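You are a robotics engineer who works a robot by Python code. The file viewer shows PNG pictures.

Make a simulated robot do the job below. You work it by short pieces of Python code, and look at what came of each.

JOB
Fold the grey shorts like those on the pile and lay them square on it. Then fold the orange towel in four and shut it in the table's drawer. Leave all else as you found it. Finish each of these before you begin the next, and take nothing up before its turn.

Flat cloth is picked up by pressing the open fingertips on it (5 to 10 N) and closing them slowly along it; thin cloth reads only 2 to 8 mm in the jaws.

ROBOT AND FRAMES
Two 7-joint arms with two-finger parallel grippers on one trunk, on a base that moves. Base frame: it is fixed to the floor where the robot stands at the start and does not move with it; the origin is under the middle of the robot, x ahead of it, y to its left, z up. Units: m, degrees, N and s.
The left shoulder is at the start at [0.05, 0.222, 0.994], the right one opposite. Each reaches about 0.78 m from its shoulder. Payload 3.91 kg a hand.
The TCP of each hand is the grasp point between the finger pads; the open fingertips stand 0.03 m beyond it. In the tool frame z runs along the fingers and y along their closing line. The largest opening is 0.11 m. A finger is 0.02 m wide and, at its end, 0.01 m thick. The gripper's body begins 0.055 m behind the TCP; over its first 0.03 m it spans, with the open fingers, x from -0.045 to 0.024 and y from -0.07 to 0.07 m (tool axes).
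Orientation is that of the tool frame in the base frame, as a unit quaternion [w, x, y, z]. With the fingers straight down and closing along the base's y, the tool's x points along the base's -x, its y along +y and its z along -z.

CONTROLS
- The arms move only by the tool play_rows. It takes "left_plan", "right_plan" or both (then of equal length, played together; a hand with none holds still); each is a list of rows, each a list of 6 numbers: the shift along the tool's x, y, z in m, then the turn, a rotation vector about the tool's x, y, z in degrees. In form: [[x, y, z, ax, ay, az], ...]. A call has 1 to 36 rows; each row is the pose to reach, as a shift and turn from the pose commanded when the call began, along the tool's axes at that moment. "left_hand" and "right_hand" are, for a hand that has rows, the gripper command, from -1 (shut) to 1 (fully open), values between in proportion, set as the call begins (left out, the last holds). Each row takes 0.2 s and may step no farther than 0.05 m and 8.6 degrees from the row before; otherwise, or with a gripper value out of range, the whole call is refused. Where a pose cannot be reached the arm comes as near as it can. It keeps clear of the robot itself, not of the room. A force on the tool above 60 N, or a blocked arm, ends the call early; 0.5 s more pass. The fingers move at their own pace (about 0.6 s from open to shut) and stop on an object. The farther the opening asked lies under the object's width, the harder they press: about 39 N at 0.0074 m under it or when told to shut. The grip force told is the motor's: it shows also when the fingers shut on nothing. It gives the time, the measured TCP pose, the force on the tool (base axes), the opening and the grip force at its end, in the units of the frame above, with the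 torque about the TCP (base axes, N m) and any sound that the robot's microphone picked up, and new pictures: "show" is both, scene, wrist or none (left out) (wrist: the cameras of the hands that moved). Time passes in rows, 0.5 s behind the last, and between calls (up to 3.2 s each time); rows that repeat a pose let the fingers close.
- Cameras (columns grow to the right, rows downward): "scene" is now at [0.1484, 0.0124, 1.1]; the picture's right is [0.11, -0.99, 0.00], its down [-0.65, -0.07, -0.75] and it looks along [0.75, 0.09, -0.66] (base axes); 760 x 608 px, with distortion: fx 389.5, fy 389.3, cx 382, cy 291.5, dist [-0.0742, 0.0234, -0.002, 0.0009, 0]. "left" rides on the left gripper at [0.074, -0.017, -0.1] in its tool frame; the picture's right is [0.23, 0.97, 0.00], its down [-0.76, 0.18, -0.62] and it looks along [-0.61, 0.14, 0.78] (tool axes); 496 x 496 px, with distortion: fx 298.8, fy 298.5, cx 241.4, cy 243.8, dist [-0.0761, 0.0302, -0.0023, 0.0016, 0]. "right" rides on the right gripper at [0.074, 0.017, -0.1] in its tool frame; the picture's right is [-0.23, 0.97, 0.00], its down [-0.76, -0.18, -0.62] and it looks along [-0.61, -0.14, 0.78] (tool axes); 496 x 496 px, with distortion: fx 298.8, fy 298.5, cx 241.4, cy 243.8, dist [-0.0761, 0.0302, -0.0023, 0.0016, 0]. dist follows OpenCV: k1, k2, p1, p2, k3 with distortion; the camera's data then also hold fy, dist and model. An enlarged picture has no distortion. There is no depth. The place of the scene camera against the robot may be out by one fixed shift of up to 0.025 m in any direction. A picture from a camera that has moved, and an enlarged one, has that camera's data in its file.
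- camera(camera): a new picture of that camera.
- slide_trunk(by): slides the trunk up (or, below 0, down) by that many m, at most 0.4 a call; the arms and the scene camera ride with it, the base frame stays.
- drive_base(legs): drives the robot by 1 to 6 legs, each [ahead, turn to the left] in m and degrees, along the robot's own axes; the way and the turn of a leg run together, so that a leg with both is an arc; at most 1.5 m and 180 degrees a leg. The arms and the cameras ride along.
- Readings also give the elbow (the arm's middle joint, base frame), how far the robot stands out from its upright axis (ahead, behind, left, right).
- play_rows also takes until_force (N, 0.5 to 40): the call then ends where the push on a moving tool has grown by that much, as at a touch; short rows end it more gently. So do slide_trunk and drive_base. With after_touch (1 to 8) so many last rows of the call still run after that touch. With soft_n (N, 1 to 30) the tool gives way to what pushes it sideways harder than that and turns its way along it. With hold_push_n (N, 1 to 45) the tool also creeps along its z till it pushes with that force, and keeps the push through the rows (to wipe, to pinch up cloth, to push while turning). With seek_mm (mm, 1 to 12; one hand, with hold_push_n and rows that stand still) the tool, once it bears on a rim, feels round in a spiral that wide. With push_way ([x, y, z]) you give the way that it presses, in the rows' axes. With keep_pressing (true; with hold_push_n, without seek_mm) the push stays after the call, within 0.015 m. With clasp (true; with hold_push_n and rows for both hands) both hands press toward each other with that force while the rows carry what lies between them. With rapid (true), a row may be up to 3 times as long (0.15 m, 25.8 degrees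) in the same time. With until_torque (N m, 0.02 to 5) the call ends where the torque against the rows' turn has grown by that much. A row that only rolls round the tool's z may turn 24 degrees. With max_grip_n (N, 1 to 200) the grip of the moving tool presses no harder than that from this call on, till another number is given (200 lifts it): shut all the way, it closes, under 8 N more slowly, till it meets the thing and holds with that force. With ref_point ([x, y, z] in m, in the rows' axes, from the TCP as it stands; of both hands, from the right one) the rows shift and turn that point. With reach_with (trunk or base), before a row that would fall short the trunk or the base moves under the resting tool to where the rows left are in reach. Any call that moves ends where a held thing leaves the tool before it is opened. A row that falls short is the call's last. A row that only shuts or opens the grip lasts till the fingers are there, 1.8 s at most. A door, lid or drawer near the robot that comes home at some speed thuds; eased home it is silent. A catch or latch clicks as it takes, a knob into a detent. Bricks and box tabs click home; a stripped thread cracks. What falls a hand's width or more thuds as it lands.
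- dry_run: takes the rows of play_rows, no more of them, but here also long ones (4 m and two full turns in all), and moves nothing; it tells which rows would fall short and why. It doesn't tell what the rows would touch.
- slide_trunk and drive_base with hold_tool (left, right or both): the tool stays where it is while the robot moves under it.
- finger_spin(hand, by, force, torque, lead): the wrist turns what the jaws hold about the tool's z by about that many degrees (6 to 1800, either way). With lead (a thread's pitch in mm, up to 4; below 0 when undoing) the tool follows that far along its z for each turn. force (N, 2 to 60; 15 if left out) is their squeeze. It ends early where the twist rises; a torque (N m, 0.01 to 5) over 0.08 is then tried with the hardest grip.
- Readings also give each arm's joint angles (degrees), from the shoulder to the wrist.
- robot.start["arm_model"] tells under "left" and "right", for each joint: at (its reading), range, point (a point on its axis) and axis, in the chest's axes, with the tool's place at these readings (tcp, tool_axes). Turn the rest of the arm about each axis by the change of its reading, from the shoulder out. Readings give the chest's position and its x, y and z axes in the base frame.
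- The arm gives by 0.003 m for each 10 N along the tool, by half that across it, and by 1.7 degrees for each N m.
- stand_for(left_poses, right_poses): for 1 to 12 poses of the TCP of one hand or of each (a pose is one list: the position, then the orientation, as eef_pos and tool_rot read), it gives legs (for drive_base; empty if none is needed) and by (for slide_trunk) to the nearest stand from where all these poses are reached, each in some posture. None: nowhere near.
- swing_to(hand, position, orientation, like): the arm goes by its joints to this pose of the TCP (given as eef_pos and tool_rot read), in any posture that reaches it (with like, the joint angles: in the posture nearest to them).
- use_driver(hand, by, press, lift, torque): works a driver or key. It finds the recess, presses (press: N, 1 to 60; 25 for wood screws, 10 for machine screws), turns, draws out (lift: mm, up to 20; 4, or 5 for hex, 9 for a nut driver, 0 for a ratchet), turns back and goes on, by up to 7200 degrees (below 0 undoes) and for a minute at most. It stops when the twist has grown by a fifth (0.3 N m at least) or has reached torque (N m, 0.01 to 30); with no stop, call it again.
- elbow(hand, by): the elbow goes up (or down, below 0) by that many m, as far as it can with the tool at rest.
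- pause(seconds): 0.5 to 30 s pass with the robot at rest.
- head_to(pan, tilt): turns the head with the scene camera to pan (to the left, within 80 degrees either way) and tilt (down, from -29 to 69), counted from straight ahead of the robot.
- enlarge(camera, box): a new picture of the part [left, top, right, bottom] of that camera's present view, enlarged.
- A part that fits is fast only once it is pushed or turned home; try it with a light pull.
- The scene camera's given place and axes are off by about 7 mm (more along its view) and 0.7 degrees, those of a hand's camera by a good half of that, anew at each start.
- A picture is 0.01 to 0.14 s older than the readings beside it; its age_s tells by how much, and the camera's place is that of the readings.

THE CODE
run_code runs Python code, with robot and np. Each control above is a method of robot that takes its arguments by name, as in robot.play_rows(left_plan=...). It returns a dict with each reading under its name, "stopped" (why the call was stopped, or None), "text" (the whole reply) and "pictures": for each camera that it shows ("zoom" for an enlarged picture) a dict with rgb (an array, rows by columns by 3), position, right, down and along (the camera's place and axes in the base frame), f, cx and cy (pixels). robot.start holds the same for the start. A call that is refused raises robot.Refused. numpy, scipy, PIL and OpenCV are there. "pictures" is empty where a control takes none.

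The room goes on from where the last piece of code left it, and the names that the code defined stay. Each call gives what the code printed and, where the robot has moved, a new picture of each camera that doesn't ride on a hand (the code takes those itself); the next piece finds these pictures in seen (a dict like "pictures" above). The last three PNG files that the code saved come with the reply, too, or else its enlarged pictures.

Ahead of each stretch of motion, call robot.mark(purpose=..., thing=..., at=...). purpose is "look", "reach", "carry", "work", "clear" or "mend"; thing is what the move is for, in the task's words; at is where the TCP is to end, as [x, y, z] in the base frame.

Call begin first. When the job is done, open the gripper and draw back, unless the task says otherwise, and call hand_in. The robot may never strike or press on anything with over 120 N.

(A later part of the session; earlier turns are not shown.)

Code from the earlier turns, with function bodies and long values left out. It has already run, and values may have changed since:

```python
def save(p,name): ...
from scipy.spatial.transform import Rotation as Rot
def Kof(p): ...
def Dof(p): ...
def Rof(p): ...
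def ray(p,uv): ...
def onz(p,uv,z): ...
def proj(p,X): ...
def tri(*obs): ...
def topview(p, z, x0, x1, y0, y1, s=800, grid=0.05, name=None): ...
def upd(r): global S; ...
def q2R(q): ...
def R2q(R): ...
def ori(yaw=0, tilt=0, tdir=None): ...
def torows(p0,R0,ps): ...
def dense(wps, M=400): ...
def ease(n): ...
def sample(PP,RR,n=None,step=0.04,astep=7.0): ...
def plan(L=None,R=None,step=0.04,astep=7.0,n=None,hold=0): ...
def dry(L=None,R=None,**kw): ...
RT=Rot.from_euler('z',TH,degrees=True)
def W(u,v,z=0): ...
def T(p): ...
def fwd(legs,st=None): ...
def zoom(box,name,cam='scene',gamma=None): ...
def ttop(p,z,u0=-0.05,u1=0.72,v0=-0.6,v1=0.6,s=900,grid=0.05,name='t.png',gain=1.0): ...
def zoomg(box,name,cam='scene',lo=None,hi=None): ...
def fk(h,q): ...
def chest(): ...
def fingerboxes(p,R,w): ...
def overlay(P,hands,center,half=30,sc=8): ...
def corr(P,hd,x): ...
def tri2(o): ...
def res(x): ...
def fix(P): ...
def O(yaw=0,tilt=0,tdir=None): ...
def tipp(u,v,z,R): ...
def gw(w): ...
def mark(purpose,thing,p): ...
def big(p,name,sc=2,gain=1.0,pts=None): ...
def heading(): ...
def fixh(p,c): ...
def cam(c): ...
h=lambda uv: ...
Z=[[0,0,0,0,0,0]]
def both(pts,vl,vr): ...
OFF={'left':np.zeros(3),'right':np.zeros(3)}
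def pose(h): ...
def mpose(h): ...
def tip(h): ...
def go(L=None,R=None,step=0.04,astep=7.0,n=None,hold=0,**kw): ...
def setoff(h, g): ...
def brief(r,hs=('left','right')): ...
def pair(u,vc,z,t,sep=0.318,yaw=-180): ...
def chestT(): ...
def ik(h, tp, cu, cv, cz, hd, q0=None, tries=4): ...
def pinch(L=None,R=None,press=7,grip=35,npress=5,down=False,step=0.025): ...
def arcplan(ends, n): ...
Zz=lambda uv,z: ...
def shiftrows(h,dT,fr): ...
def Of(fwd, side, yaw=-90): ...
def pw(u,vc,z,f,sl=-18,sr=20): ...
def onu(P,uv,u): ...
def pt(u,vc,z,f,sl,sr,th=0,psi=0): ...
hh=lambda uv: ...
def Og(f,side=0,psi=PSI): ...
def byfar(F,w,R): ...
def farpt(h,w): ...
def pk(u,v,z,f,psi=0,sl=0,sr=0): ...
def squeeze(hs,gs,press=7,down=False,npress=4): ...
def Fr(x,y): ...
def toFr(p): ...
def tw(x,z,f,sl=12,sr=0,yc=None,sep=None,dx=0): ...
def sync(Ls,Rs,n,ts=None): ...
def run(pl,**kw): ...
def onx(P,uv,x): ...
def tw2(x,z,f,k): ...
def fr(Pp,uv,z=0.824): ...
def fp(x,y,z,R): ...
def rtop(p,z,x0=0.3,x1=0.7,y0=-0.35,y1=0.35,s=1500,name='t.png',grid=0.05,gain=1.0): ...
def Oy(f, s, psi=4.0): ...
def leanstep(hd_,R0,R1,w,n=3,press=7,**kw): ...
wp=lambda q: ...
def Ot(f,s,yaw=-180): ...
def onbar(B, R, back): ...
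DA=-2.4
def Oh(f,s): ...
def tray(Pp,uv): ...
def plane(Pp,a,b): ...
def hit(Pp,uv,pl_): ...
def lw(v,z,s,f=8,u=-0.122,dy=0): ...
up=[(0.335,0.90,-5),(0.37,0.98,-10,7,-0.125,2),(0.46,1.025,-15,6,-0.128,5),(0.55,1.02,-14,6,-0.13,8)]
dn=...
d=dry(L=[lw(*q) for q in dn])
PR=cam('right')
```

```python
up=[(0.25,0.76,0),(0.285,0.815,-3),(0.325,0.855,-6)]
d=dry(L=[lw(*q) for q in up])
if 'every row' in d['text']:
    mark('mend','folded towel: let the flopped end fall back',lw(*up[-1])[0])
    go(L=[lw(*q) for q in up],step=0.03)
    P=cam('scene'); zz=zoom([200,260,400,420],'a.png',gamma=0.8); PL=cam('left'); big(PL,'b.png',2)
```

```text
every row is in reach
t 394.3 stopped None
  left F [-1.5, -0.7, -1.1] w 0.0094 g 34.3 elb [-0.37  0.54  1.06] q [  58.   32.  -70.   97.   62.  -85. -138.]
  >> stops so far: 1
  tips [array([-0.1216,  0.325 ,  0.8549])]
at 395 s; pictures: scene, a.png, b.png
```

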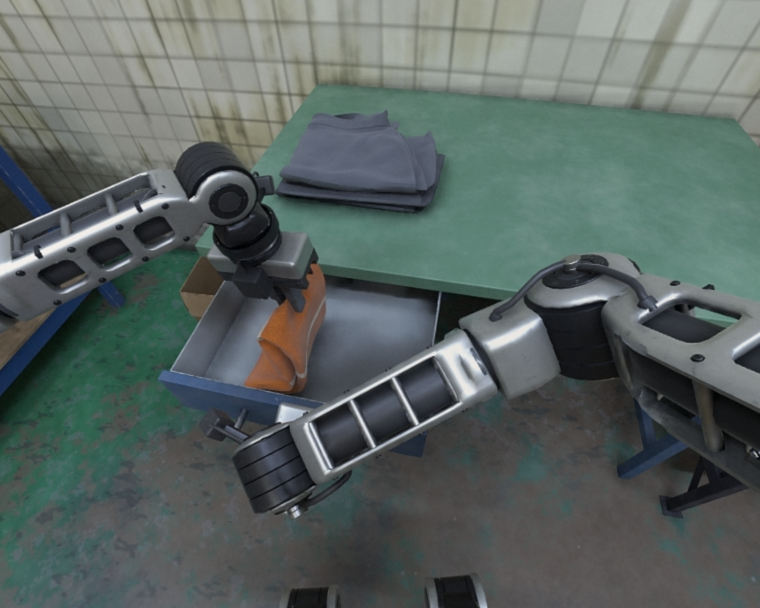

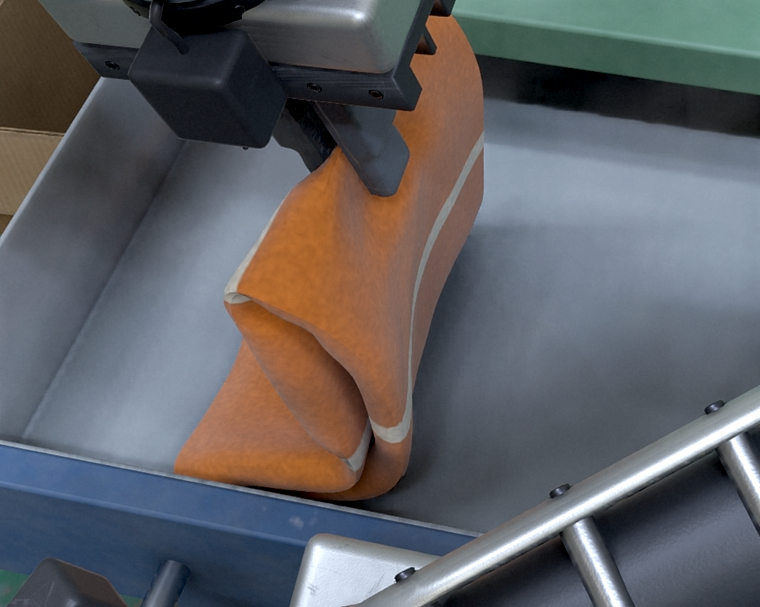

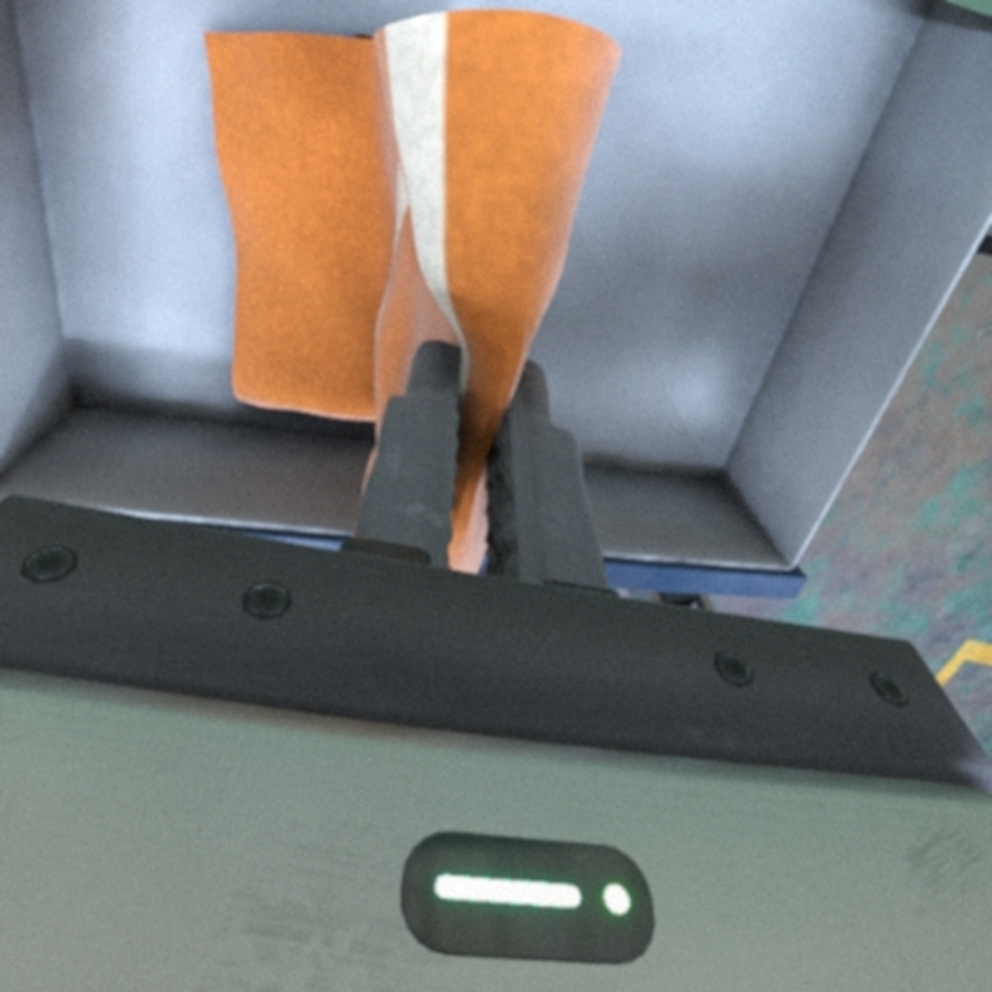

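```python
dn=[(0.285,0.815,-3),(0.248,0.765,0),(0.224,0.719,2)]
d=dry(L=[lw(*q) for q in dn+[(0.208,0.719,1),(0.197,0.724,0)]])
if 'every row' in d['text']:
    mark('carry','folded towel, into the drawer',lw(*dn[-1])[0])
    go(L=[lw(*q) for q in dn],step=0.025)
    P=cam('scene'); zz=zoom([225,300,385,428],'a.png',gamma=0.8); PL=cam('left'); big(PL,'b.png',2)
```

```text
every row is in reach
t 397.3 stopped None
  left F [0.2, -0.6, 5.1] w 0.0094 g 34.4 elb [-0.34  0.43  1.  ] q [  50.    9.  -83.   75.   44.  -76. -128.]
  >> stops so far: 1
  tips [array([-0.1245,  0.2229,  0.7205])]
at 397 s; pictures: scene, a.png, b.png
```

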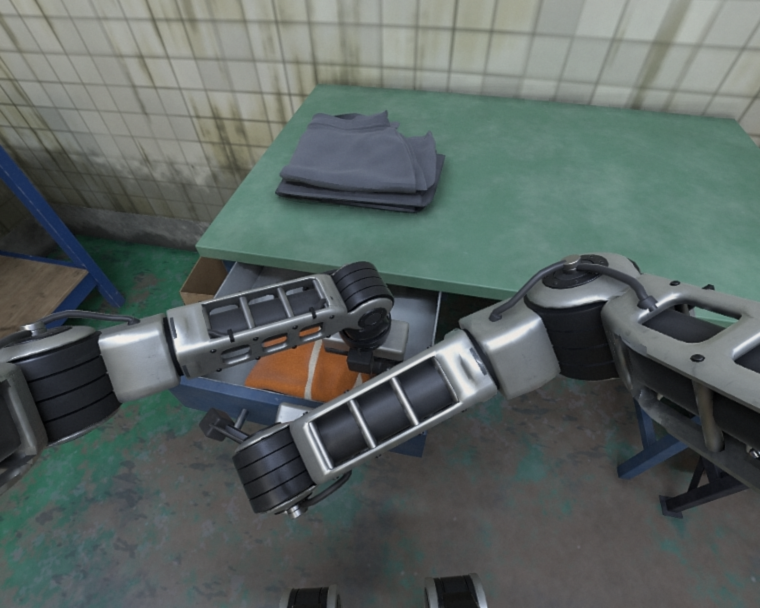

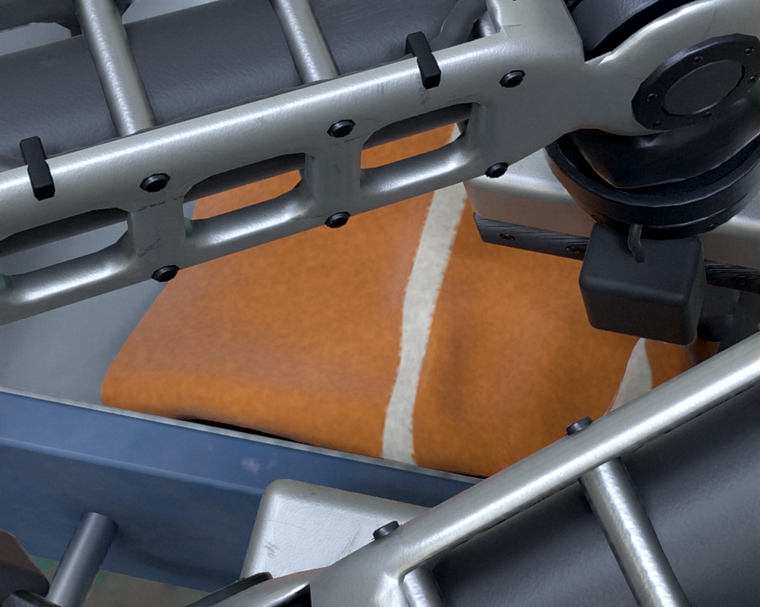

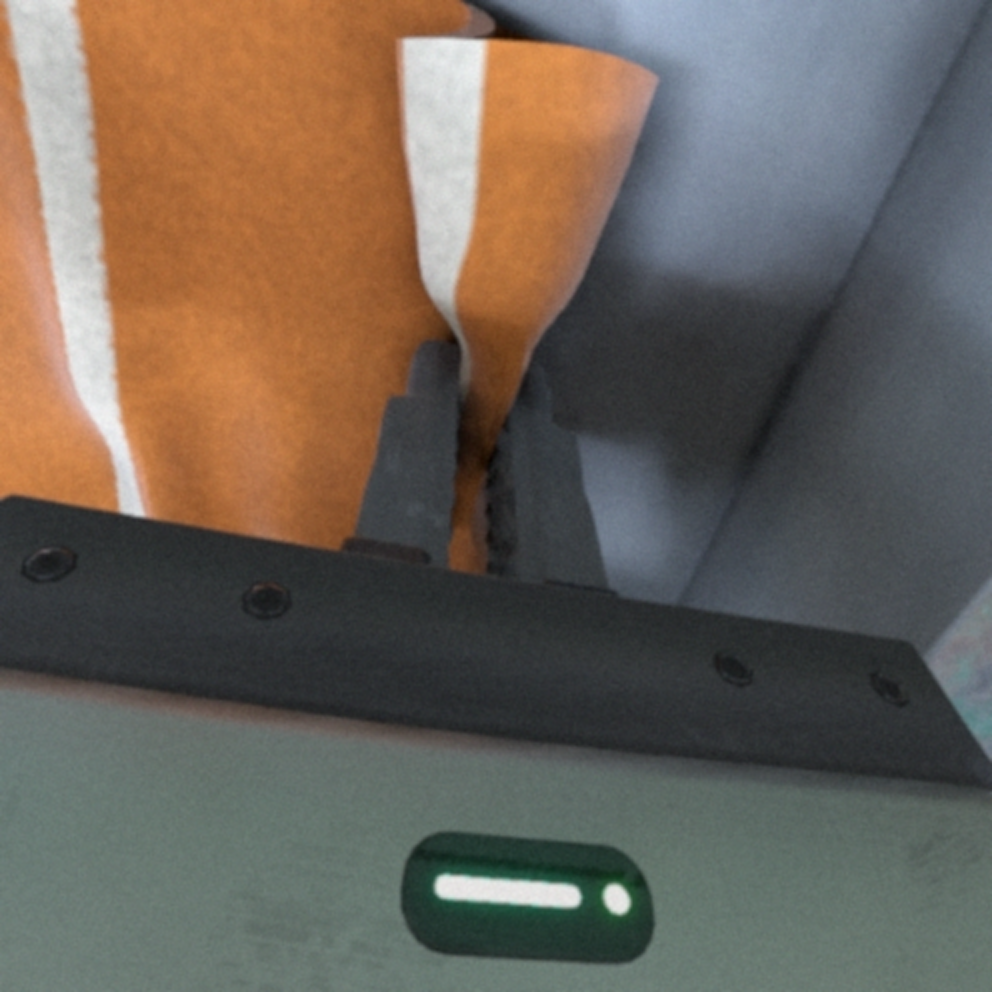

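```python
br=[(0.212,0.724,1),(0.197,0.727,0),(0.186,0.733,0)]
out=[(0.19,0.78,0),(0.23,0.87,-4),(0.34,0.93,-10,8,-0.135,4),(0.46,0.96,-12,8,-0.17,10)]
d=dry(L=[lw(*q) for q in br+out])
if 'every row' in d['text']:
    mark('clear','folded towel',lw(*out[1])[0])
    go(L=[lw(*q) for q in br],n=5,left_hand=gw(0.028))
    go(L=[lw(*q) for q in out[:3]],step=0.035)
    P=cam('scene'); zz=zoom([200,260,440,452],'a.png',gamma=0.8); PL=cam('left'); big(PL,'b.png',2)
```

```text
every row is in reach
t 398.6 stopped None
  left F [0.5, 0.6, -0.4] w 0.0281 g 0.1 elb [-0.33  0.41  1.  ] q [  50.    5.  -83.   74.   44.  -78. -126.]
  >> stops so far: 1
  tips [array([-0.1265,  0.1856,  0.7333])]
t 401.0 stopped None
  left F [-1.8, -2.2, 0.5] w 0.0281 g 0.0 elb [-0.38  0.56  1.08] q [  60.   36.  -60.  103.   70.  -93. -135.]
  >> stops so far: 1
  tips [array([-0.1317,  0.3408,  0.9294])]
at 401 s; pictures: scene, a.png, b.png
```

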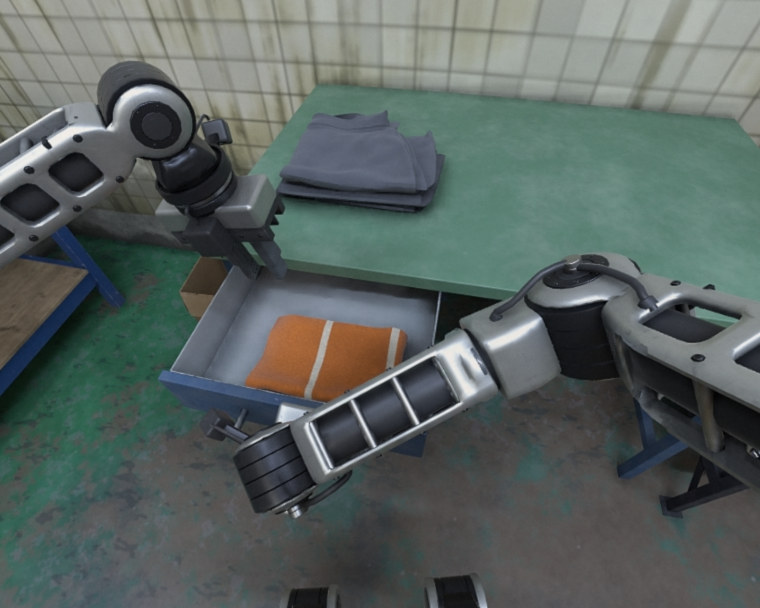

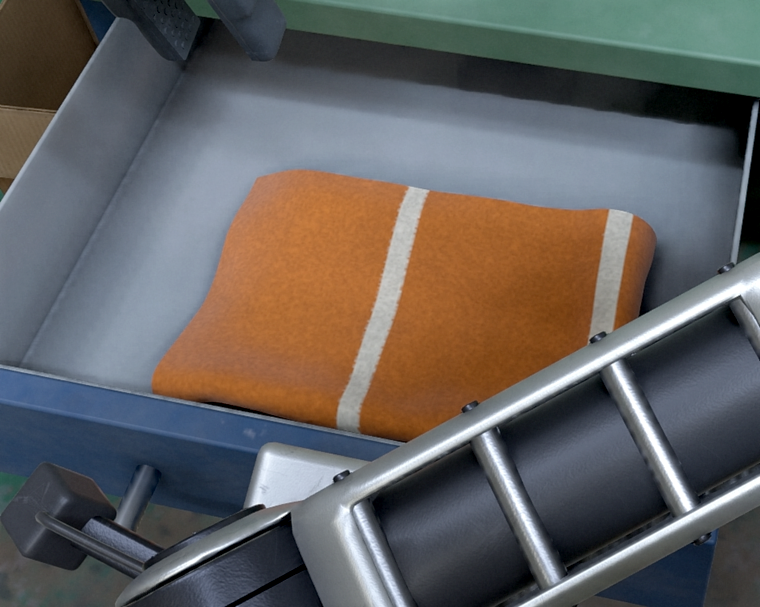

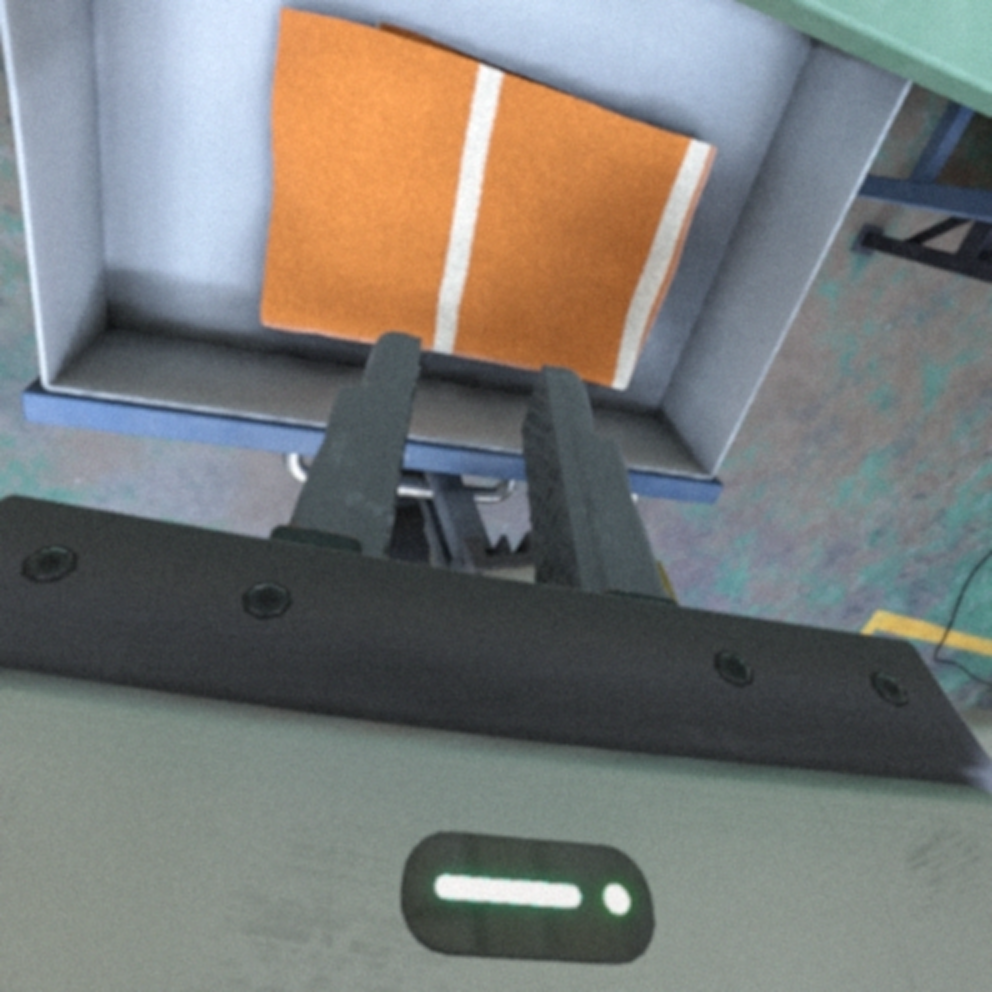

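```python
ttop(PL,0.712,u0=-0.26,u1=0.02,v0=0.10,v1=0.52,s=2200,grid=0.02,name='a.png')
zz=zoom([120,0,280,160],'b.png','left',gamma=1.0)
zz2=zoom([235,305,335,400],'c.png',gamma=0.8)
for n,uv,z in [('top far corner',(282,9),0.706),('top near corner',(262,322),0.708),('low far end',(380,25),0.703),('stripe far',(490,66),0.718),('stripe near',(443,350),0.72),('fold far',(715,148),0.715),('fold near',(626,388),0.715),('mid stripe far',(698,141),0.728)]: print(n,T(onz(PL,h(uv),z)))
```

```text
top far corner [-0.0433  0.4119  0.706 ]
top near corner [-0.1945  0.4125  0.708 ]
low far end [-0.0383  0.3663  0.703 ]
stripe far [-0.0435  0.3116  0.718 ]
stripe near [-0.1912  0.3065  0.72  ]
fold far [-0.0493  0.1742  0.715 ]
fold near [-0.1993  0.1758  0.715 ]
mid stripe far [-0.0497  0.1932  0.728 ]
at 401 s; pictures: a.png, b.png, c.png
```

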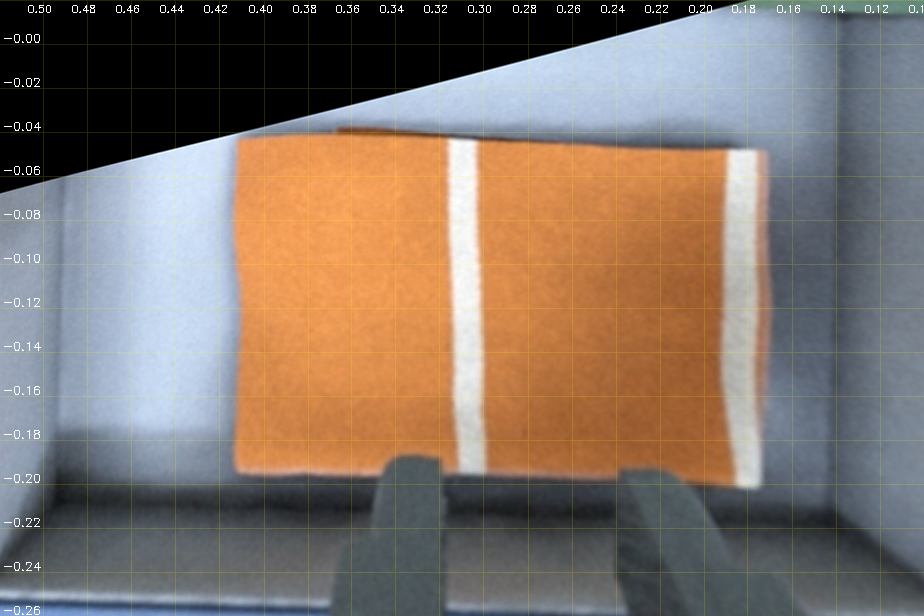

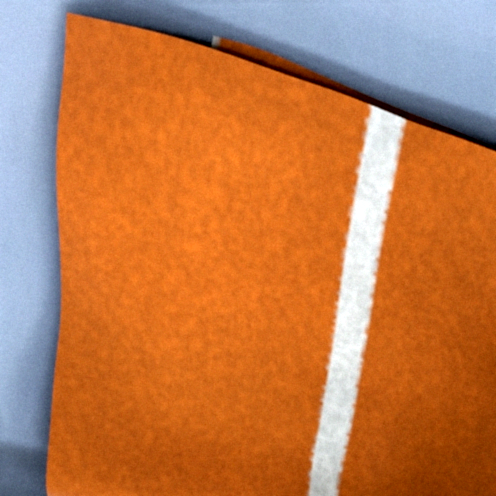

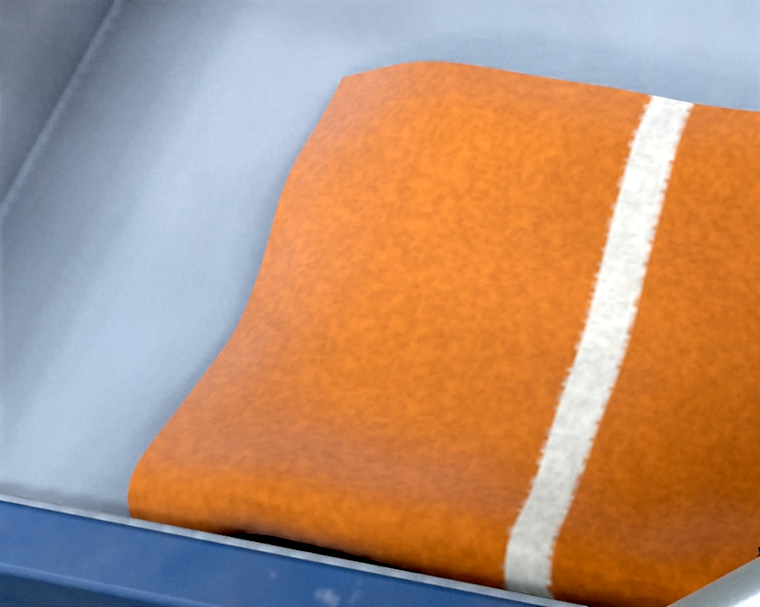

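```python
def lw(v,z,s,f=6,u=-0.122,dy=0): return tipp(u+0.04*(v-0.3),v,z,RT*Rot.from_euler('z',DA+dy,degrees=True)*RT.inv()*Ot(f,s))
pre=[(0.385,0.83,-8,7,-0.124,3),(0.401,0.745,-6,6,-0.121,1)]
gq=(0.401,0.71,-6,6,-0.121,1)
d=dry(L=[lw(*q) for q in pre+[gq,(0.385,0.70,-14,6,-0.121,1),(0.36,0.78,-10),(0.28,0.86,-6),(0.195,0.875,-4),(0.25,0.845,-2),(0.341,0.725,0)]])
if 'every row' in d['text']:
    mark('mend','folded towel: line up its upper half',lw(*gq)[0])
    go(L=[lw(*q) for q in pre],step=0.035,left_hand=gw(0.042))
    PL=cam('left'); big(PL,'b.png',2,1.0,fingerboxes(*lw(0.401,0.703,-6,6,-0.121,1),0.042))
```

```text
every row is in reach
t 403.4 stopped None
  left F [-0.9, -0.4, 0.7] w 0.0421 g 0.0 elb [-0.4   0.54  1.02] q [  48.   33.  -68.   79.   60.  -72. -154.]
  >> stops so far: 1
  tips [array([-0.1176,  0.4009,  0.7453])]
at 403 s; pictures: scene, b.png
```

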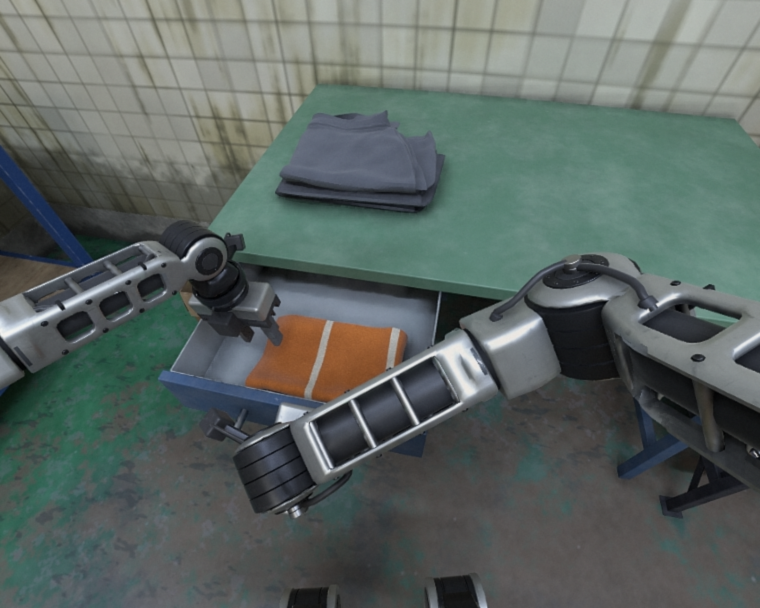

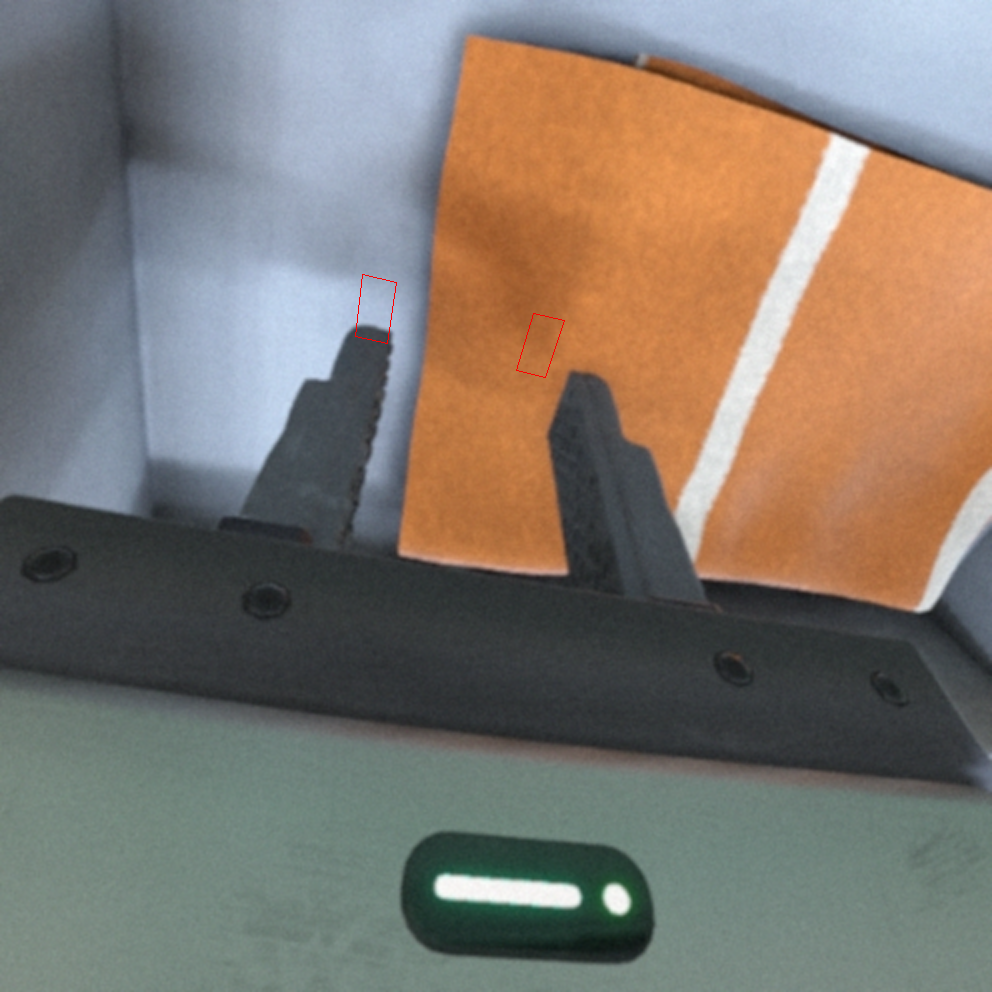

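```python
go(L=[lw(0.399,0.708,-6,6,-0.121,1)],step=0.025)
r=upd(robot.play_rows(left_plan=Z*5,hold_push_n=7)); brief(r,['left']); print(tip('left'))
def leanshift(hd_,R0,R1,w,dT,n=3,press=7,**kw):
    rv=np.degrees((R0.inv()*R1).as_rotvec()); sh=mpose(hd_)[1].inv().apply(RT.apply(dT))
    rows=[[float(x) for x in np.r_[sh,rv]*min(1,(i+1)/(n-1))] for i in range(n)]
    r=upd(robot.play_rows(**{hd_+'_plan':rows,hd_+'_hand':gw(w)},hold_push_n=press,ref_point=[0,0,0.03],**kw)); brief(r,[hd_]); print(tip(hd_)); return r
Rs_=lambda s: lw(0.4,0.7,s,6,-0.121,1)[1]
if r['left_ft_force'][2]>4:
    leanshift('left',Rs_(-6),Rs_(-10),0.024,[0,-0.007,0])
    PL=cam('left'); big(PL,'a.png',2)
    leanshift('left',Rs_(-10),Rs_(-15),0.0,[0,-0.006,0],n=4,max_grip_n=200)
    PL=cam('left'); big(PL,'b.png',2)
```

```text
t 404.2 stopped None
  left F [-1.2, -0.1, 4.4] w 0.0421 g 0.1 elb [-0.39  0.53  1.01] q [  46.   30.  -69.   72.   59.  -68. -157.]
  >> stops so far: 1
  tips [array([-0.1168,  0.3985,  0.7089])]
t 405.5 stopped None
  left F [-0.1, -0.1, 6.2] w 0.0421 g 0.4 elb [-0.39  0.53  1.01] q [  46.   30.  -69.   72.   59.  -67. -157.]
  >> stops so far: 1
[-0.1163  0.3979  0.7078]
t 406.3 stopped None
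  left F [-0.6, 2.1, 3.9] w 0.0246 g 0.5 elb [-0.4   0.53  1.01] q [  45.   30.  -68.   71.   62.  -66. -161.]
  >> stops so far: 1
[-0.1162  0.3919  0.7076]
t 407.3 stopped None
  left F [-1.6, 2.1, 5.5] w 0.0055 g 8.4 elb [-0.4   0.53  1.  ] q [  44.   30.  -65.   69.   68.  -65. -166.]
  >> stops so far: 1
[-0.1158  0.3863  0.7064]
at 407 s; pictures: scene, a.png, b.png
```

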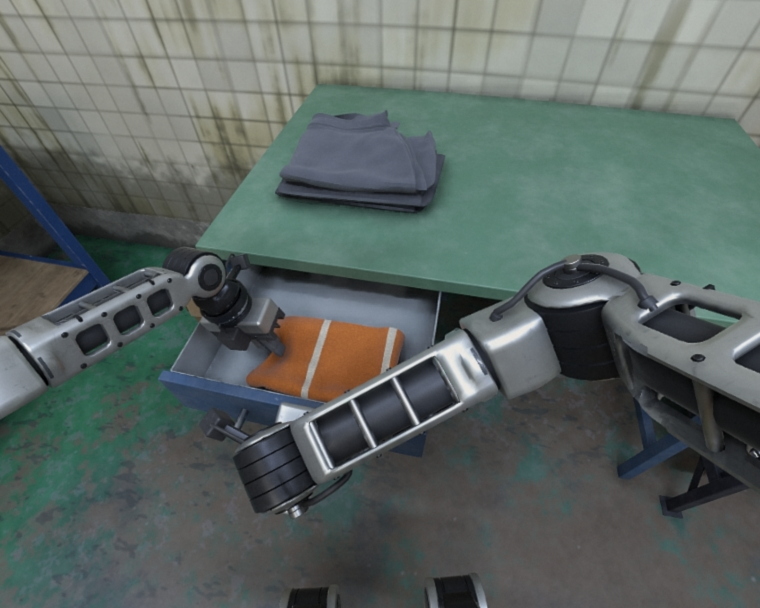

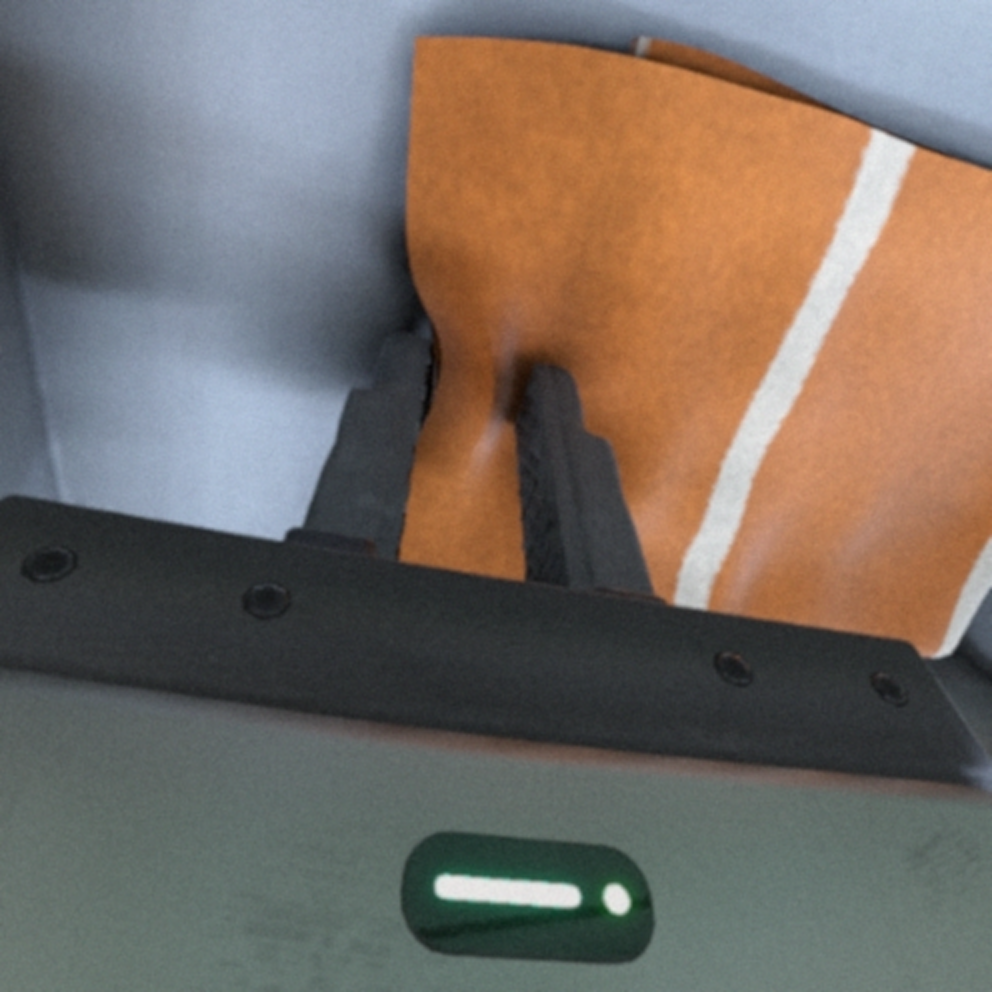

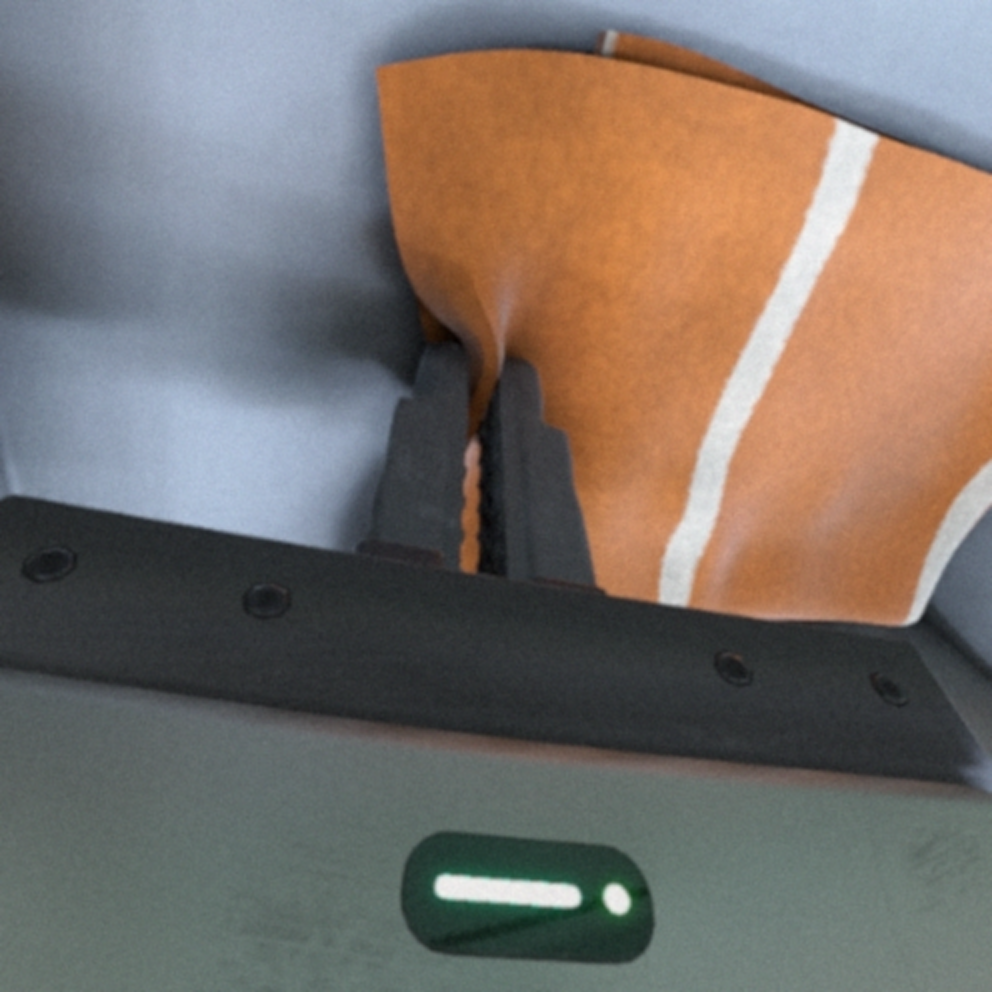

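```python
zz=zoom([180,115,290,225],'a.png','left',gamma=0.7); zz2=zoom([225,315,315,400],'b.png',gamma=0.8)
PR=cam('right'); big(PR,'c.png',2)
```

```text
at 407 s; pictures: a.png, b.png, c.png
```

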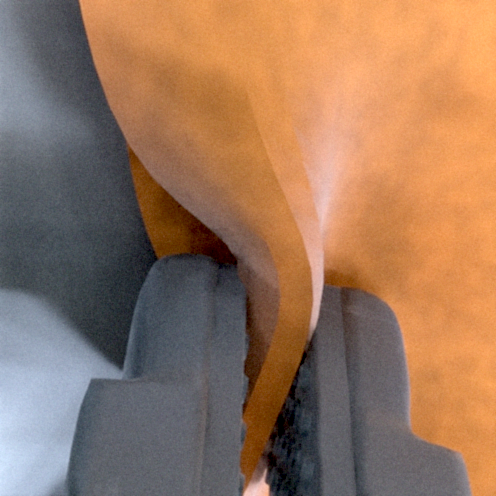

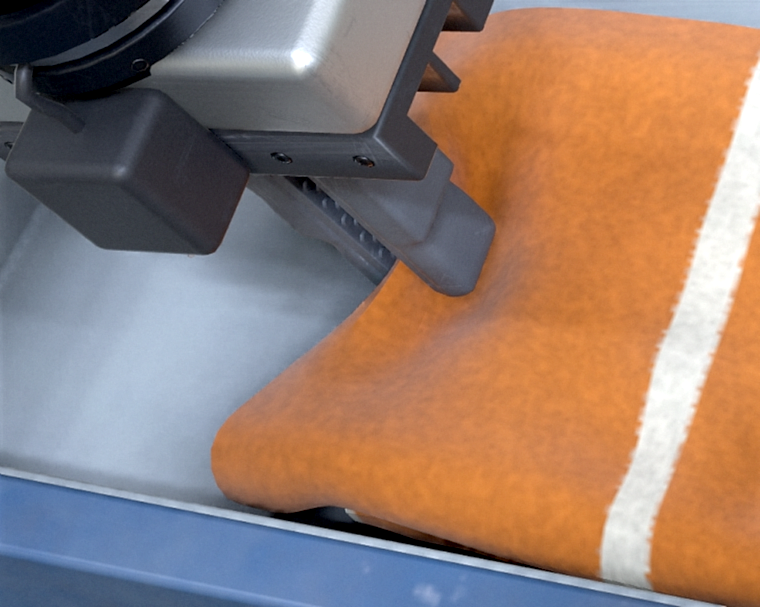

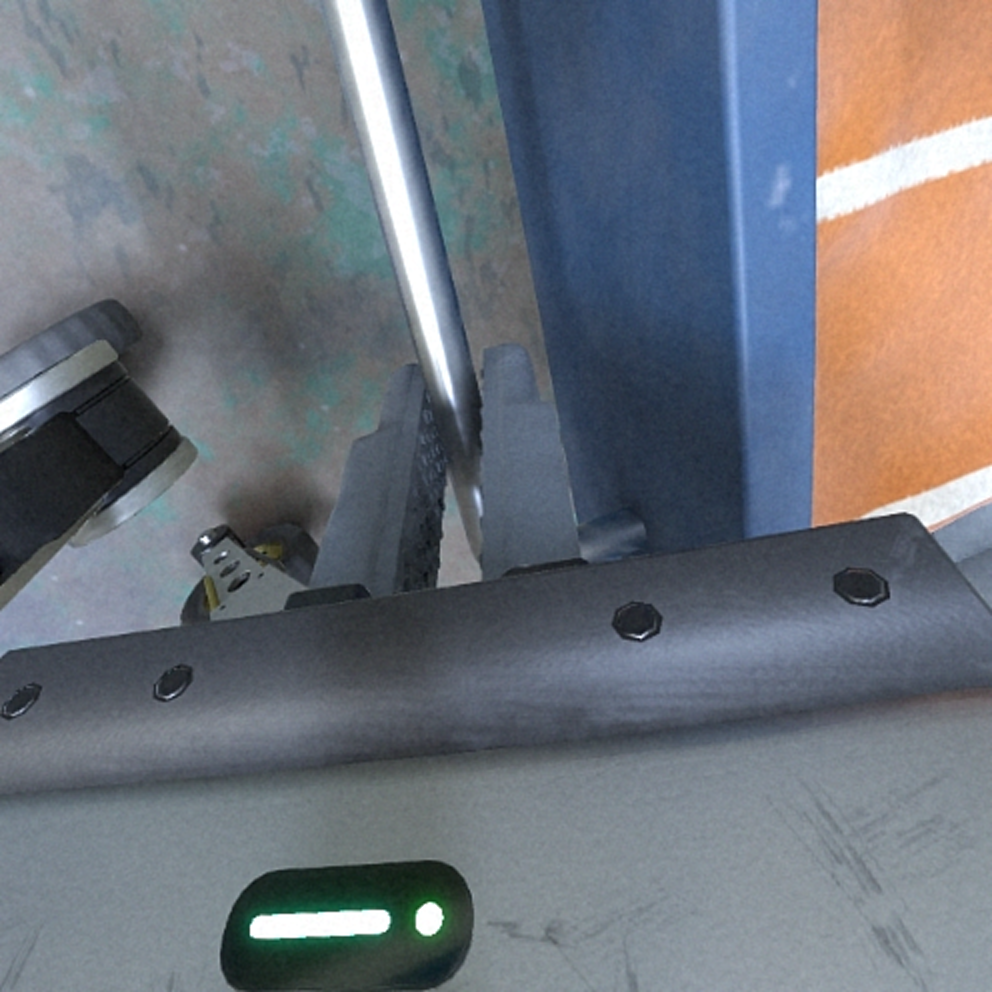

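```python
OFF['left']=np.array([0,0,-0.002])
mark('mend','folded towel: line up its upper half',lw(0.381,0.712,-6,6,-0.121,1)[0])
go(L=[lw(0.392,0.716,-12,6,-0.121,1),lw(0.393,0.735,-8,6,-0.121,1),lw(0.383,0.74,-6,6,-0.121,1)],n=5,left_hand=gw(0.04))
PL=cam('left'); big(PL,'b.png',2,1.0,fingerboxes(*lw(0.381,0.712,-6,6,-0.121,1),0.04))
ttop(PL,0.71,u0=-0.22,u1=-0.02,v0=0.28,v1=0.46,s=4000,grid=0.01,name='a.png')
```

```text
t 408.6 stopped None
  left F [-1.7, 0.3, 0.3] w 0.0406 g 0.0 elb [-0.39  0.53  1.02] q [  48.   31.  -69.   79.   58.  -72. -152.]
  >> stops so far: 1
  tips [array([-0.1191,  0.3815,  0.74  ])]
at 409 s; pictures: scene, b.png, a.png
```

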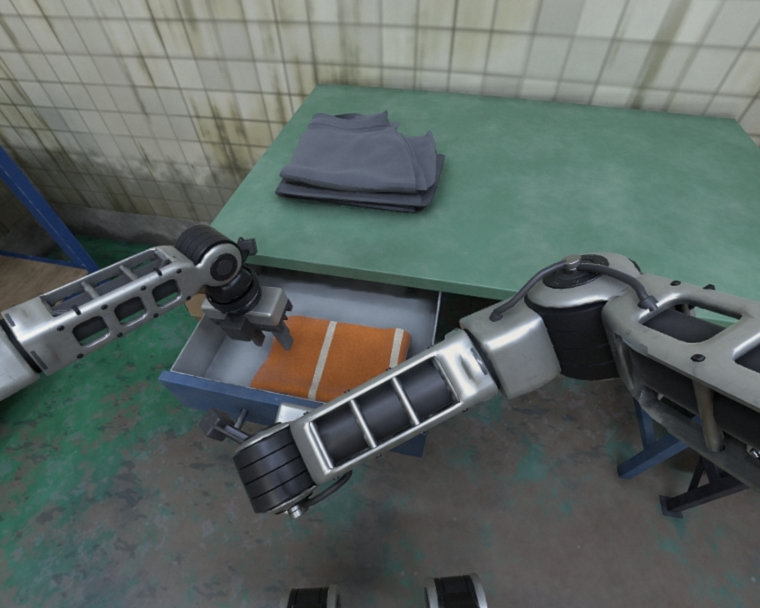

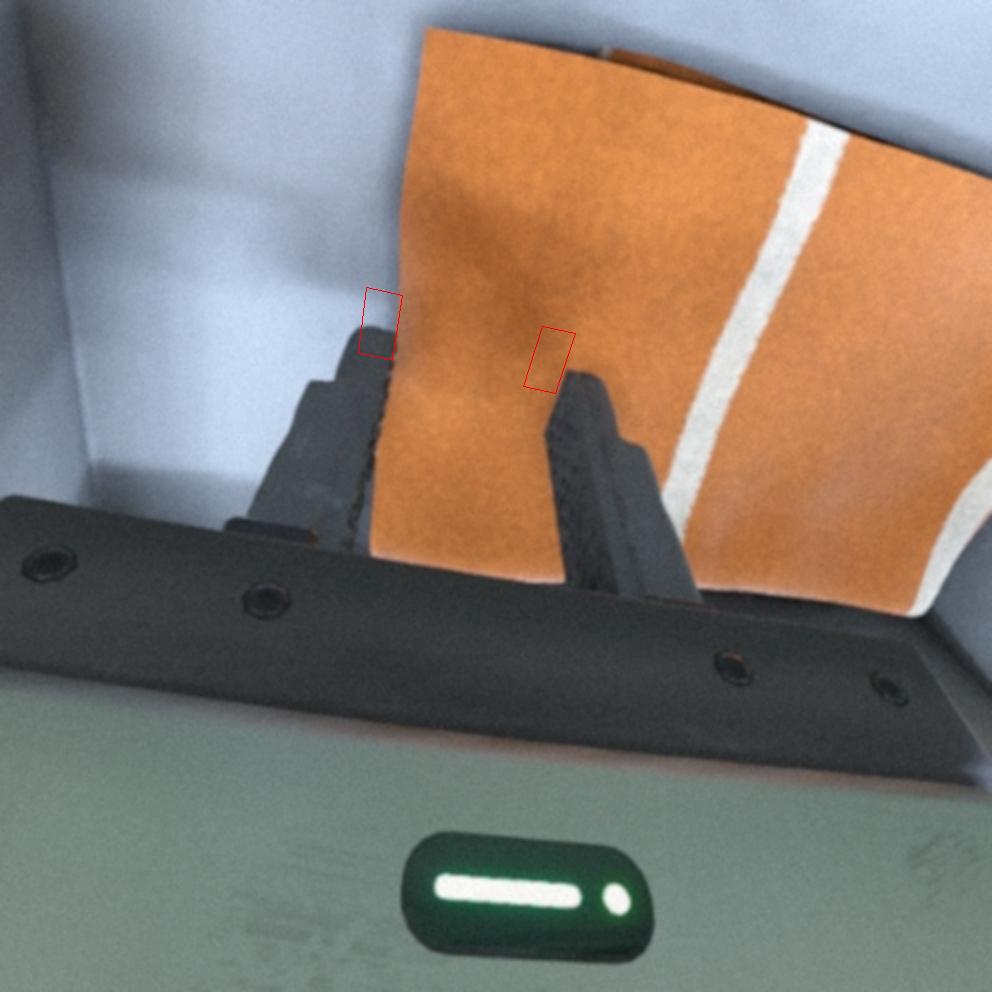

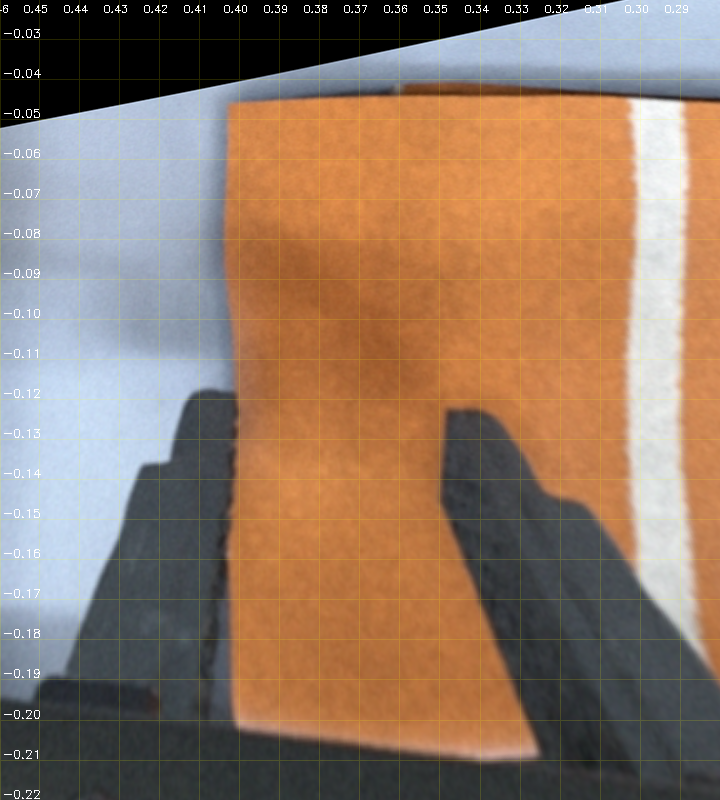

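```python
go(L=[lw(0.3675,0.716,-5,6,-0.123,1)],n=3,left_hand=gw(0.037))
r=upd(robot.play_rows(left_plan=Z*5,hold_push_n=8)); brief(r,['left']); print(tip('left'))
if r['left_ft_force'][2]>4:
    leanstep('left',Rs_(-5),Rs_(-8),0.022,press=8)
    PL=cam('left'); big(PL,'a.png',2)
    leanstep('left',Rs_(-8),Rs_(-12),0.0,n=4,press=8,max_grip_n=200)
    PL=cam('left'); big(PL,'b.png',2)
    zz=zoom([170,105,290,225],'c.png','left',gamma=0.7)
```

```text
t 409.6 stopped None
  left F [-0.5, 1.4, 1.7] w 0.0374 g 0.1 elb [-0.39  0.52  1.01] q [  46.   28.  -71.   76.   55.  -70. -151.]
  >> stops so far: 1
  tips [array([-0.1194,  0.3675,  0.7154])]
t 411.1 stopped None
  left F [-1.6, 1.5, 5.6] w 0.0374 g 0.0 elb [-0.39  0.52  1.  ] q [  46.   28.  -71.   75.   55.  -69. -151.]
  >> stops so far: 1
[-0.1188  0.3672  0.7107]
t 412.2 stopped None
  left F [-1.8, -0.6, 6.9] w 0.0215 g 2.9 elb [-0.39  0.52  1.  ] q [  45.   28.  -69.   74.   58.  -68. -154.]
  >> stops so far: 1
[-0.1182  0.3657  0.7108]
t 413.4 stopped None
  left F [-2.1, 1.1, 9.4] w 0.0105 g 36.7 elb [-0.39  0.52  1.  ] q [  45.   29.  -68.   73.   62.  -66. -158.]
  >> stops so far: 1
[-0.1176  0.3661  0.7127]
at 413 s; pictures: scene, a.png, b.png, c.png
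```

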